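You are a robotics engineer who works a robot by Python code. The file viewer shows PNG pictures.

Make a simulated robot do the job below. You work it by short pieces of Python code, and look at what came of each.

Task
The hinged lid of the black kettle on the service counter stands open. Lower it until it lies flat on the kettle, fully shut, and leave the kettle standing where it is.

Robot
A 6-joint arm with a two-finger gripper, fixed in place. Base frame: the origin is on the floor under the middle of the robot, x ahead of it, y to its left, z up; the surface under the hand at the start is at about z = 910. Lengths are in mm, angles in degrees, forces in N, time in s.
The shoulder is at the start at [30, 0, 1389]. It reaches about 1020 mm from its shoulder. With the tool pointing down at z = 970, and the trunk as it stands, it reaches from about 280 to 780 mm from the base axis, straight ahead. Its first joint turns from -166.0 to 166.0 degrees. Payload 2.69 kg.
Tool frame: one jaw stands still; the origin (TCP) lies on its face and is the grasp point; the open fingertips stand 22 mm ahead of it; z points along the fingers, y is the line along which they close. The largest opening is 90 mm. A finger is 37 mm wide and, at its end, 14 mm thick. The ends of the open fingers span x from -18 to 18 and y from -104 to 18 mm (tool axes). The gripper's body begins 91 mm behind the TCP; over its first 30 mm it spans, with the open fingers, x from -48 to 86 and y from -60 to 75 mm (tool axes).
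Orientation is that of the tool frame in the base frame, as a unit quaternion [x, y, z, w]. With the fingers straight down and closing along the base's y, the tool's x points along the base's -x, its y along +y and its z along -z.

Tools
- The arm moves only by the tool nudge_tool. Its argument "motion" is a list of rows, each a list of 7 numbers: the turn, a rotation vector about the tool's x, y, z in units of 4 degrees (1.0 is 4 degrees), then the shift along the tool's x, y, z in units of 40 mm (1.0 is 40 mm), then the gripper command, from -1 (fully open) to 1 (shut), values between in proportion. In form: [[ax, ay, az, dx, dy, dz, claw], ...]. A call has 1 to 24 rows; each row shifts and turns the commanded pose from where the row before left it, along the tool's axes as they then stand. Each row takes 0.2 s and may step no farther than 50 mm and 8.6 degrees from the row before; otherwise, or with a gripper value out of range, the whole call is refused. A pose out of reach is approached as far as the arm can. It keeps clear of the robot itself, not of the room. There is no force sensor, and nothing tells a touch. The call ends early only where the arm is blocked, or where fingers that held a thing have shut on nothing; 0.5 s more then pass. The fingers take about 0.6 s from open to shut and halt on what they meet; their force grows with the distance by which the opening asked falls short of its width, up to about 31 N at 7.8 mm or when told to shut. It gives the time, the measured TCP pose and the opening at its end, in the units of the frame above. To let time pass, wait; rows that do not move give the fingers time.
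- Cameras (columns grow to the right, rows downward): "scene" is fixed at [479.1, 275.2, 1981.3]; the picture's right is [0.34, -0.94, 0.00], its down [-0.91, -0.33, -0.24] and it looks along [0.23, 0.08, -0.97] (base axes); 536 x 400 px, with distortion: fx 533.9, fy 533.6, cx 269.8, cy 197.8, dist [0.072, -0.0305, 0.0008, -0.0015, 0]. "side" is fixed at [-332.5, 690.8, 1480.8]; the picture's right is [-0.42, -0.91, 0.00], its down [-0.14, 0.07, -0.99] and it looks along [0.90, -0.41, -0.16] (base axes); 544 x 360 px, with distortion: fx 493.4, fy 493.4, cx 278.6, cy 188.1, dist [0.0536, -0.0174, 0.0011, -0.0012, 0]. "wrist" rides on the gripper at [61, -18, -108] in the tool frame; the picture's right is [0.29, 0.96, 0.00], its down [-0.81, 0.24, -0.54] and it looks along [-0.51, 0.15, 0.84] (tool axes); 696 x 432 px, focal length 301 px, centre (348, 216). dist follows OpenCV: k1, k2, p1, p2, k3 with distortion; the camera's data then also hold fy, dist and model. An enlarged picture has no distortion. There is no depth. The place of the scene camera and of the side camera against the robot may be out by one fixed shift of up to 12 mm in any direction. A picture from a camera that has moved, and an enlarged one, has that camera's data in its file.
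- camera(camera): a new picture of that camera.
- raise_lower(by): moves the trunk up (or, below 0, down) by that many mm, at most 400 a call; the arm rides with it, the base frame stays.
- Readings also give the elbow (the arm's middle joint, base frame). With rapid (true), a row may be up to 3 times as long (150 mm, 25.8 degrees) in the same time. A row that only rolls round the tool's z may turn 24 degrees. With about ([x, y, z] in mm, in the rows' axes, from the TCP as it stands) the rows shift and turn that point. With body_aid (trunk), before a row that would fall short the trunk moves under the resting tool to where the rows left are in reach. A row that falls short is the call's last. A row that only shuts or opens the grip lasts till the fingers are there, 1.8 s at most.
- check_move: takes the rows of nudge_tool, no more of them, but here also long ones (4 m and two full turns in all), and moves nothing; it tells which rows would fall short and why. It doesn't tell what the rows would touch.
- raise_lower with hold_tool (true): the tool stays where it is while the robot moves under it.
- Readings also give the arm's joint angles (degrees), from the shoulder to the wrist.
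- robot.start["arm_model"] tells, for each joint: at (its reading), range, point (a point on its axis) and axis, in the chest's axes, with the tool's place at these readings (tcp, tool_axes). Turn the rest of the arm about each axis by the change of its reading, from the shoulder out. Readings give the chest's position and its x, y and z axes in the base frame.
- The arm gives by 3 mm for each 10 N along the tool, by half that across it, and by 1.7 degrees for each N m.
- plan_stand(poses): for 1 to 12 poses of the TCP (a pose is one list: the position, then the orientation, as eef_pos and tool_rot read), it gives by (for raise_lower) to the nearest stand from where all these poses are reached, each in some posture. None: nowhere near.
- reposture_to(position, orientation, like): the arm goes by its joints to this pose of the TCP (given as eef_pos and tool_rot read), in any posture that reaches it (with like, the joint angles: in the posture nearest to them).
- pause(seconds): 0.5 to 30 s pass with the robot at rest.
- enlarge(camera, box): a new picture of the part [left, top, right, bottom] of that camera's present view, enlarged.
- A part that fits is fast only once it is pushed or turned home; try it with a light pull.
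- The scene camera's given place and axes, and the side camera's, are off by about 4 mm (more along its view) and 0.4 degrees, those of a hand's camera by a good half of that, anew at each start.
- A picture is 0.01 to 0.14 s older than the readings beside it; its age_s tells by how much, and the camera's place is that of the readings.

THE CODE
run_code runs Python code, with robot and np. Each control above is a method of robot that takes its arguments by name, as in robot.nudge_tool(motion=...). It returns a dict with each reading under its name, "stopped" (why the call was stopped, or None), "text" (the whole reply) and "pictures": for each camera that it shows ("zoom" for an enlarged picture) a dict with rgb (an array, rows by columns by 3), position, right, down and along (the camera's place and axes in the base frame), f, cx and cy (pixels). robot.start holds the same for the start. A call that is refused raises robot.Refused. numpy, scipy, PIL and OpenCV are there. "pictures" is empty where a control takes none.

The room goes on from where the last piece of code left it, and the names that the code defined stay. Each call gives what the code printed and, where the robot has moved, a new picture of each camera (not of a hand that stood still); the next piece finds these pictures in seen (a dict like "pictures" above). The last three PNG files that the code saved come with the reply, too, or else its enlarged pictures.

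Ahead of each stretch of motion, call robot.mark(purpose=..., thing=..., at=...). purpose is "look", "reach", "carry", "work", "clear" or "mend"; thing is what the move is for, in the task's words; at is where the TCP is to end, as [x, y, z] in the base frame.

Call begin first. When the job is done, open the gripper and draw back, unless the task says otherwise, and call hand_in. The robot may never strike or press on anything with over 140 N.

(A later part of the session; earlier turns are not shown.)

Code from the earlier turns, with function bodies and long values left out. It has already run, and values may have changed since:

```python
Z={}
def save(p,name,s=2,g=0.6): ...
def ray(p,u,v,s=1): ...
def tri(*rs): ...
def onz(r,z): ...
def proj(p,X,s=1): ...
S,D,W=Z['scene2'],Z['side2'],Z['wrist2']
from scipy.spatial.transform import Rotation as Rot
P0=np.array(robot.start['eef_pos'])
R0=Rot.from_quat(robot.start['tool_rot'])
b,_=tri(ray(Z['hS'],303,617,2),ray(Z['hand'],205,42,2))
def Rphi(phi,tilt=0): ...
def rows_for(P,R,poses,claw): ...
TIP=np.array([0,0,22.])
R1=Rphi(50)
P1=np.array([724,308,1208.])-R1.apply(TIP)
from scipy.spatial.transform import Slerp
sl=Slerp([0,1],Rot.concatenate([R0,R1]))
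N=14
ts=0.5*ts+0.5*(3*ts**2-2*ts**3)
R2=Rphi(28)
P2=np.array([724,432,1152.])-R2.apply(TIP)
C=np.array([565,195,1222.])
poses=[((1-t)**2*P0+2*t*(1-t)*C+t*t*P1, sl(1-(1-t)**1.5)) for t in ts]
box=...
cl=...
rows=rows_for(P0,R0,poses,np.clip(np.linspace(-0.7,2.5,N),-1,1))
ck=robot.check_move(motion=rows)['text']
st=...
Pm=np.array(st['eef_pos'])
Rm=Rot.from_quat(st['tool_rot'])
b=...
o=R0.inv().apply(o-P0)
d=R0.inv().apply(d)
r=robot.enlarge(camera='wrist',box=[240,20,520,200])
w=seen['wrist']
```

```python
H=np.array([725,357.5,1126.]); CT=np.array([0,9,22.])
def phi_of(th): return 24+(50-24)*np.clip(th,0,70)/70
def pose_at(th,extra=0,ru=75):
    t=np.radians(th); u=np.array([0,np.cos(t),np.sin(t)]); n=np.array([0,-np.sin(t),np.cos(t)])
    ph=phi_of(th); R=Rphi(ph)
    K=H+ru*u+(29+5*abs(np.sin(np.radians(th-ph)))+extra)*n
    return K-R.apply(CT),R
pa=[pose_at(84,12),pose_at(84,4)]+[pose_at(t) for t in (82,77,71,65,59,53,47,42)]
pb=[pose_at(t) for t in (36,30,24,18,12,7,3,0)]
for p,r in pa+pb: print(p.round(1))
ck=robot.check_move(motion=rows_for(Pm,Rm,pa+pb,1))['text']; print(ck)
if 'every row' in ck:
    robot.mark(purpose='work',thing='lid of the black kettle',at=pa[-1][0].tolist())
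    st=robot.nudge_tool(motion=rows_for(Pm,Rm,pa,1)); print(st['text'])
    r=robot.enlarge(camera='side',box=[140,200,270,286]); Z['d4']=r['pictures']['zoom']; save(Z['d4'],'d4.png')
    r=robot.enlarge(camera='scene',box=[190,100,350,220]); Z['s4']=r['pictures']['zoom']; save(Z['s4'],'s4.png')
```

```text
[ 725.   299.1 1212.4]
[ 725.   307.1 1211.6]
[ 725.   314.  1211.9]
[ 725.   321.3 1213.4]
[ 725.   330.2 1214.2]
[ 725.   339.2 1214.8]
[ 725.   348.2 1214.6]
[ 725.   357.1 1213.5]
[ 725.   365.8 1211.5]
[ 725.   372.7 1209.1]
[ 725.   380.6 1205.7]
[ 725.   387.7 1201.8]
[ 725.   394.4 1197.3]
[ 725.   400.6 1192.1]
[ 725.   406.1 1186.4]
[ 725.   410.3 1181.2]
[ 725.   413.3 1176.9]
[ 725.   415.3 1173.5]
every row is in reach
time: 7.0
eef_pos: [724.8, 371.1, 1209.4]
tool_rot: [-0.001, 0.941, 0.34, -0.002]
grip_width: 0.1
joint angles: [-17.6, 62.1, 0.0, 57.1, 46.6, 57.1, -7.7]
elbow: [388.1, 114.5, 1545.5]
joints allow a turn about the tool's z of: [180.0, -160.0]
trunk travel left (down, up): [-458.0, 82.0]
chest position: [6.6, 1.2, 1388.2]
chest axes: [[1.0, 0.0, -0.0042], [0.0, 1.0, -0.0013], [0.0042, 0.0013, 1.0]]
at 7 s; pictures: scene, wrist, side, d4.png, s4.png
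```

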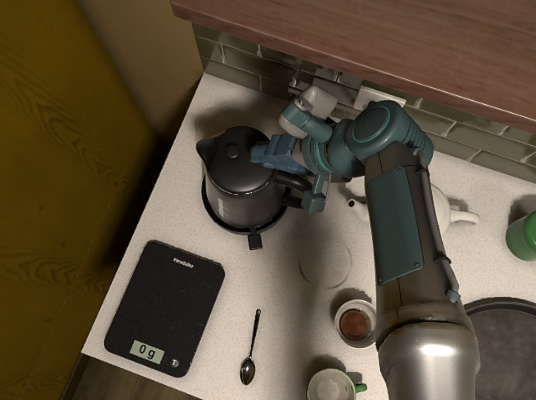

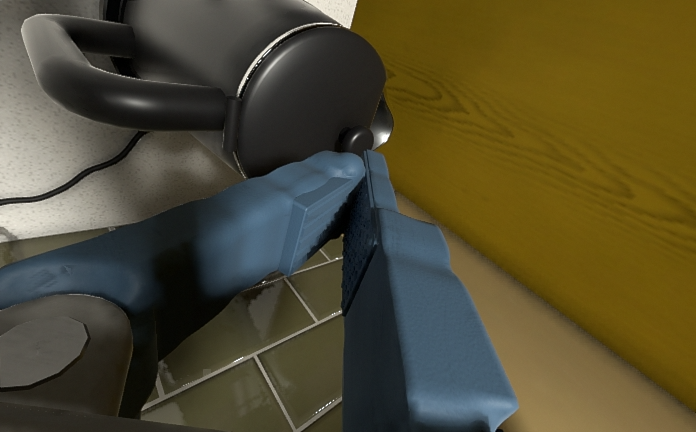

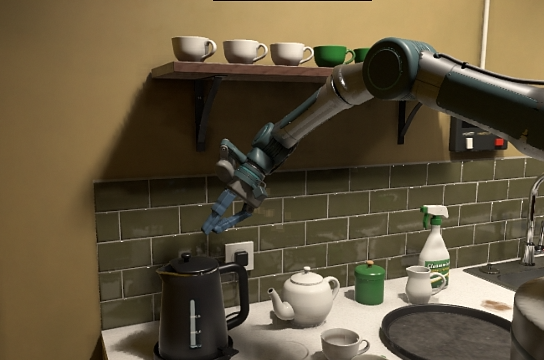

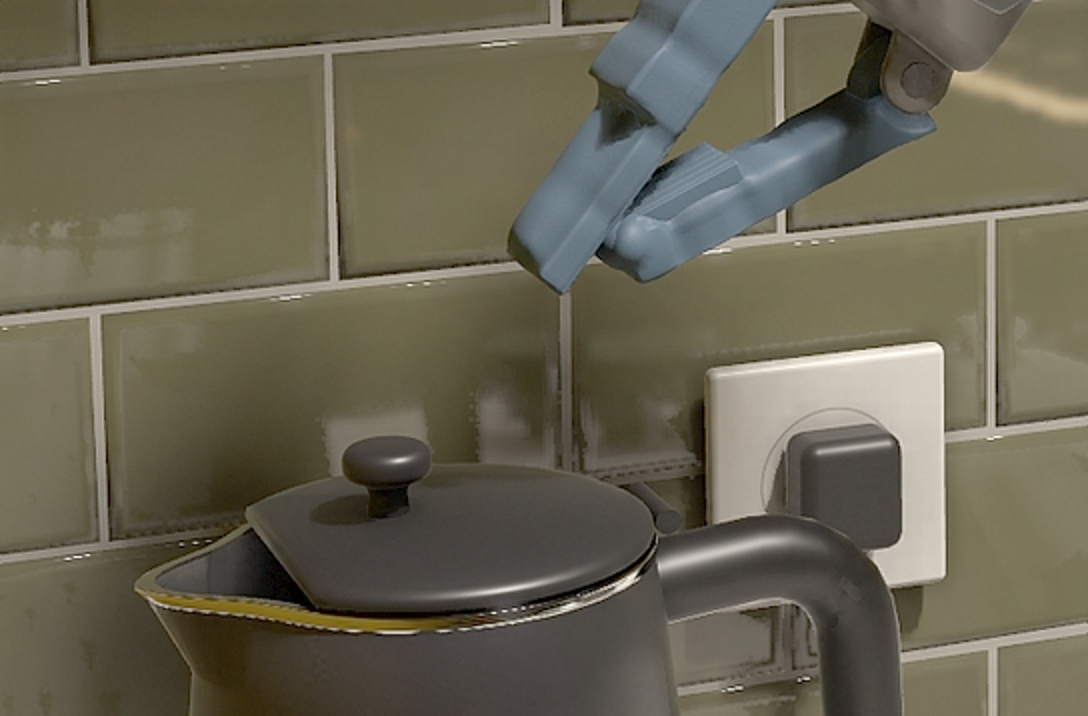

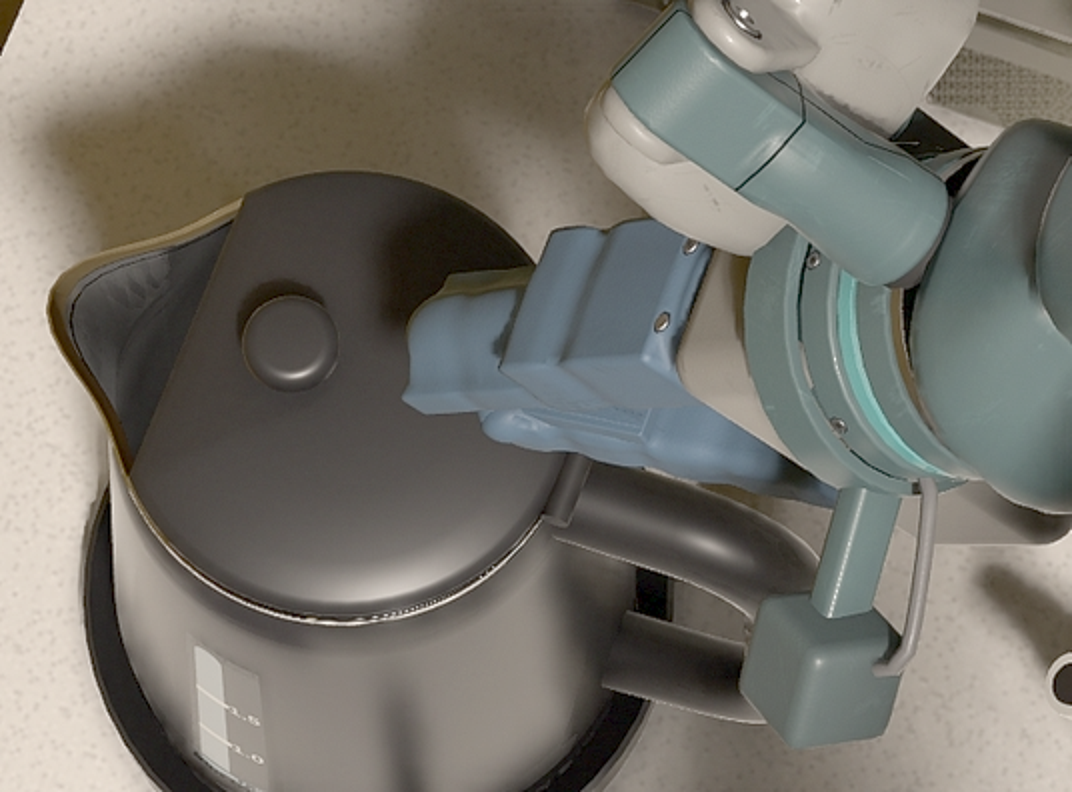

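```python
print('knob',tri(ray(Z['s4'],291,343,2),ray(Z['d4'],387,461,2)))
print('far corner',tri(ray(Z['s4'],245,195,2),ray(Z['d4'],247,510,2)))
print('near corner',tri(ray(Z['s4'],130,478,2),ray(Z['d4'],316,602,2)))
print('spout',tri(ray(Z['s4'],52,290,2),ray(Z['d4'],136,586,2)))
r=robot.enlarge(camera='side',box=[150,240,230,293]); Z['d5']=r['pictures']['zoom']; save(Z['d5'],'d5.png',g=0.5)
r=robot.enlarge(camera='wrist',box=[200,10,420,150]); Z['w5']=r['pictures']['zoom']; save(Z['w5'],'w5.png')
```

```text
knob (array([ 724.7,  430.6, 1156.3]), [2.3, 2.3])
far corner (array([ 764.2,  460.1, 1135.1]), [2.5, 2.5])
near corner (array([ 684.2,  460.1, 1133.5]), [2.4, 2.4])
spout (array([ 724.7,  498.1, 1130.6]), [2.6, 2.6])
at 7 s; pictures: d5.png, w5.png
```

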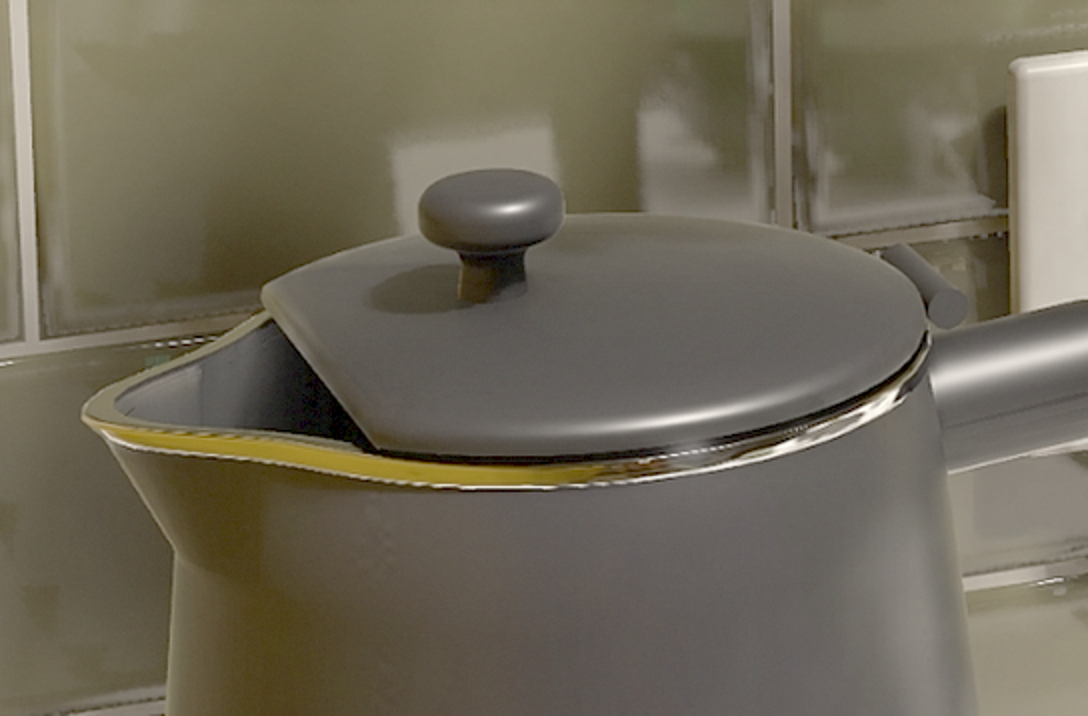

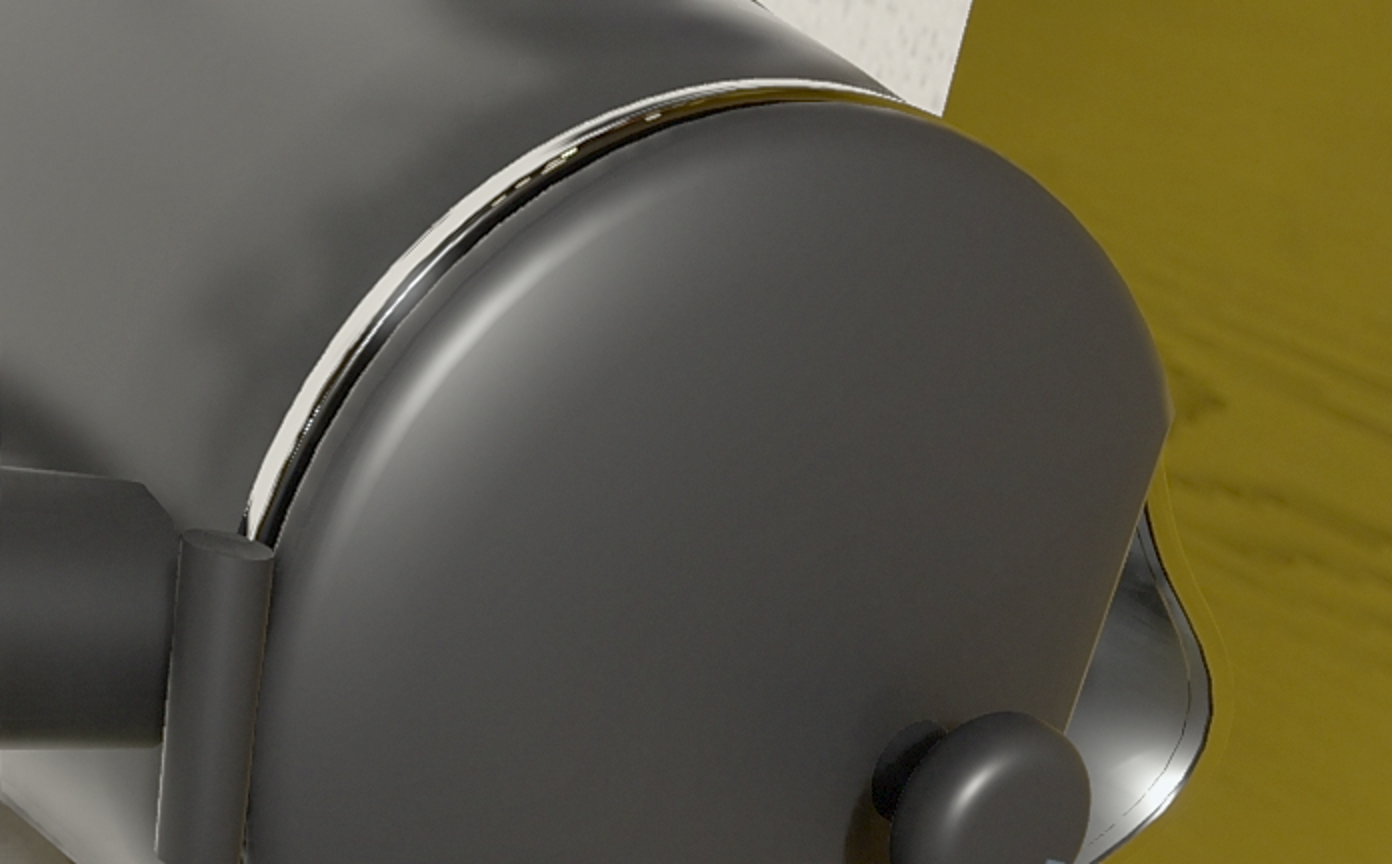

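```python
Pm=np.array(st['eef_pos']);Rm=Rot.from_quat(st['tool_rot'])
Pe=np.array([585,290,1285.]); C=np.array([670,325,1240.])
t8=np.linspace(0,1,8)[1:]; t8=0.5*t8+0.5*(3*t8**2-2*t8**3)
poses=[((1-t)**2*Pm+2*t*(1-t)*C+t*t*Pe,Rm) for t in t8]
cl=[np.hypot(np.maximum(707-(p+r.apply(box))[:,0],0),np.maximum(1545-(p+r.apply(box))[:,2],0)).min().round() for p,r in poses]; print(cl)
rows=rows_for(Pm,Rm,poses,[1,0.6,0,-0.6,-1,-1,-1])
ck=robot.check_move(motion=rows)['text']; print(ck)
if min(cl)>30 and 'every row' in ck:
    robot.mark(purpose='clear',thing='lid of the black kettle',at=Pe.tolist())
    st=robot.nudge_tool(motion=rows); print(st['text'])
    r=robot.enlarge(camera='scene',box=[180,105,330,255]); save(r['pictures']['zoom'],'s6.png')
    r=robot.enlarge(camera='side',box=[130,200,290,360]); save(r['pictures']['zoom'],'d6.png')
```

```text
[np.float64(61.0), np.float64(51.0), np.float64(39.0), np.float64(26.0), np.float64(25.0), np.float64(44.0), np.float64(61.0)]
every row is in reach
at 7 s; pictures: scene, wrist, side
```

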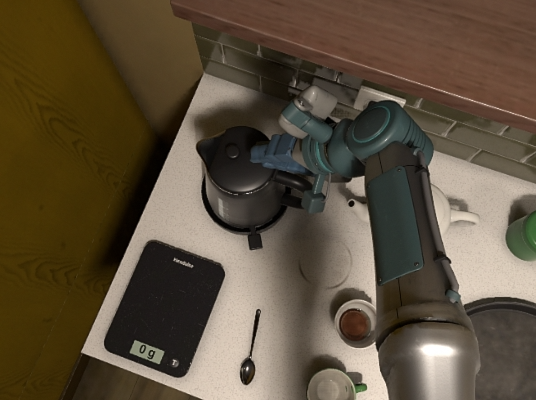

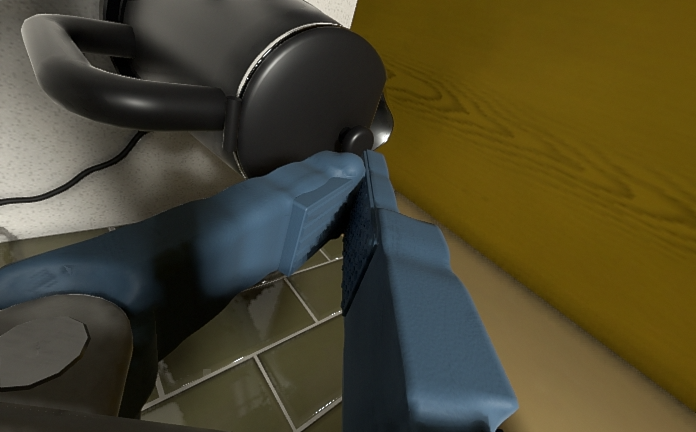

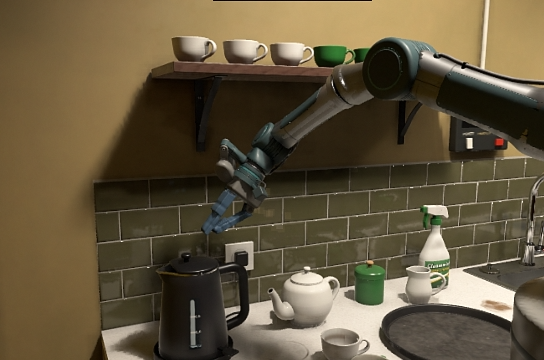

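```python
Pe=np.array([580,295,1260.]); C=np.array([655,333,1220.])
poses=[((1-t)**2*Pm+2*t*(1-t)*C+t*t*Pe,Rm) for t in t8]
cl=[np.hypot(np.maximum(707-(p+r.apply(box))[:,0],0),np.maximum(1545-(p+r.apply(box))[:,2],0)).min().round() for p,r in poses]; print(cl)
rows=rows_for(Pm,Rm,poses,[1,0.8,0.2,-0.4,-1,-1,-1])
ck=robot.check_move(motion=rows)['text']; print(ck)
if min(cl)>30 and 'every row' in ck:
    robot.mark(purpose='clear',thing='lid of the black kettle',at=Pe.tolist())
    st=robot.nudge_tool(motion=rows); print(st['text'])
    r=robot.enlarge(camera='scene',box=[180,105,330,255]); save(r['pictures']['zoom'],'s6.png',s=1,g=1)
    r=robot.enlarge(camera='side',box=[130,200,290,360]); save(r['pictures']['zoom'],'d6.png',s=1,g=1)
```

```text
[np.float64(64.0), np.float64(60.0), np.float64(53.0), np.float64(44.0), np.float64(45.0), np.float64(56.0), np.float64(68.0)]
every row is in reach
time: 8.9
eef_pos: [578.8, 296.1, 1258.1]
tool_rot: [-0.001, 0.94, 0.341, -0.001]
grip_width: 89.5
joint angles: [-14.6, 37.2, 0.0, 99.5, 56.7, 48.0, -26.9]
elbow: [298.7, 68.4, 1688.2]
joints allow a turn about the tool's z of: [200.0, -140.0]
trunk travel left (down, up): [-458.0, 82.0]
chest position: [3.4, 1.2, 1389.0]
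chest axes: [[1.0, 0.0, -0.003], [0.0, 1.0, -0.0008], [0.003, 0.0008, 1.0]]
at 9 s; pictures: scene, wrist, side, s6.png, d6.png
```

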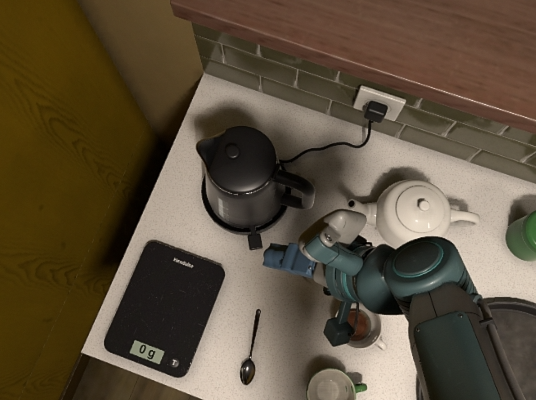

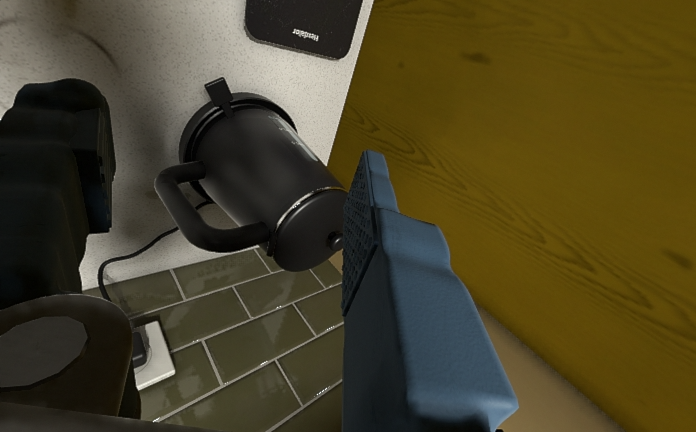

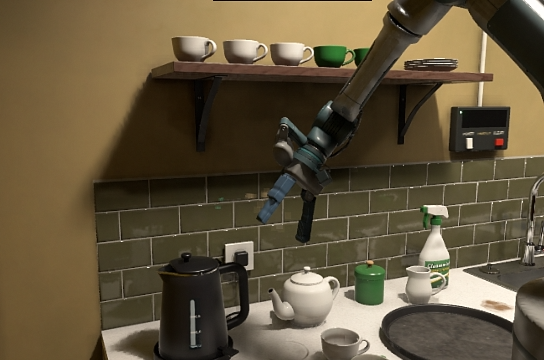

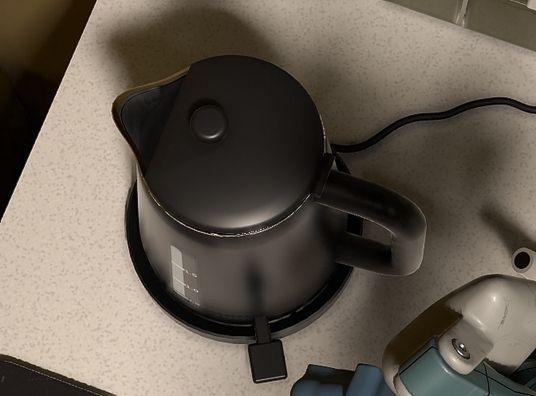

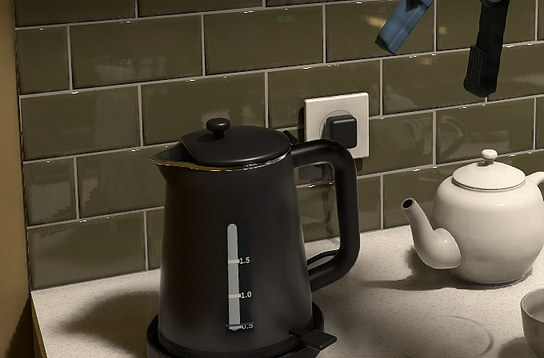

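Request:
hand_in()

```text
Handed in.
```

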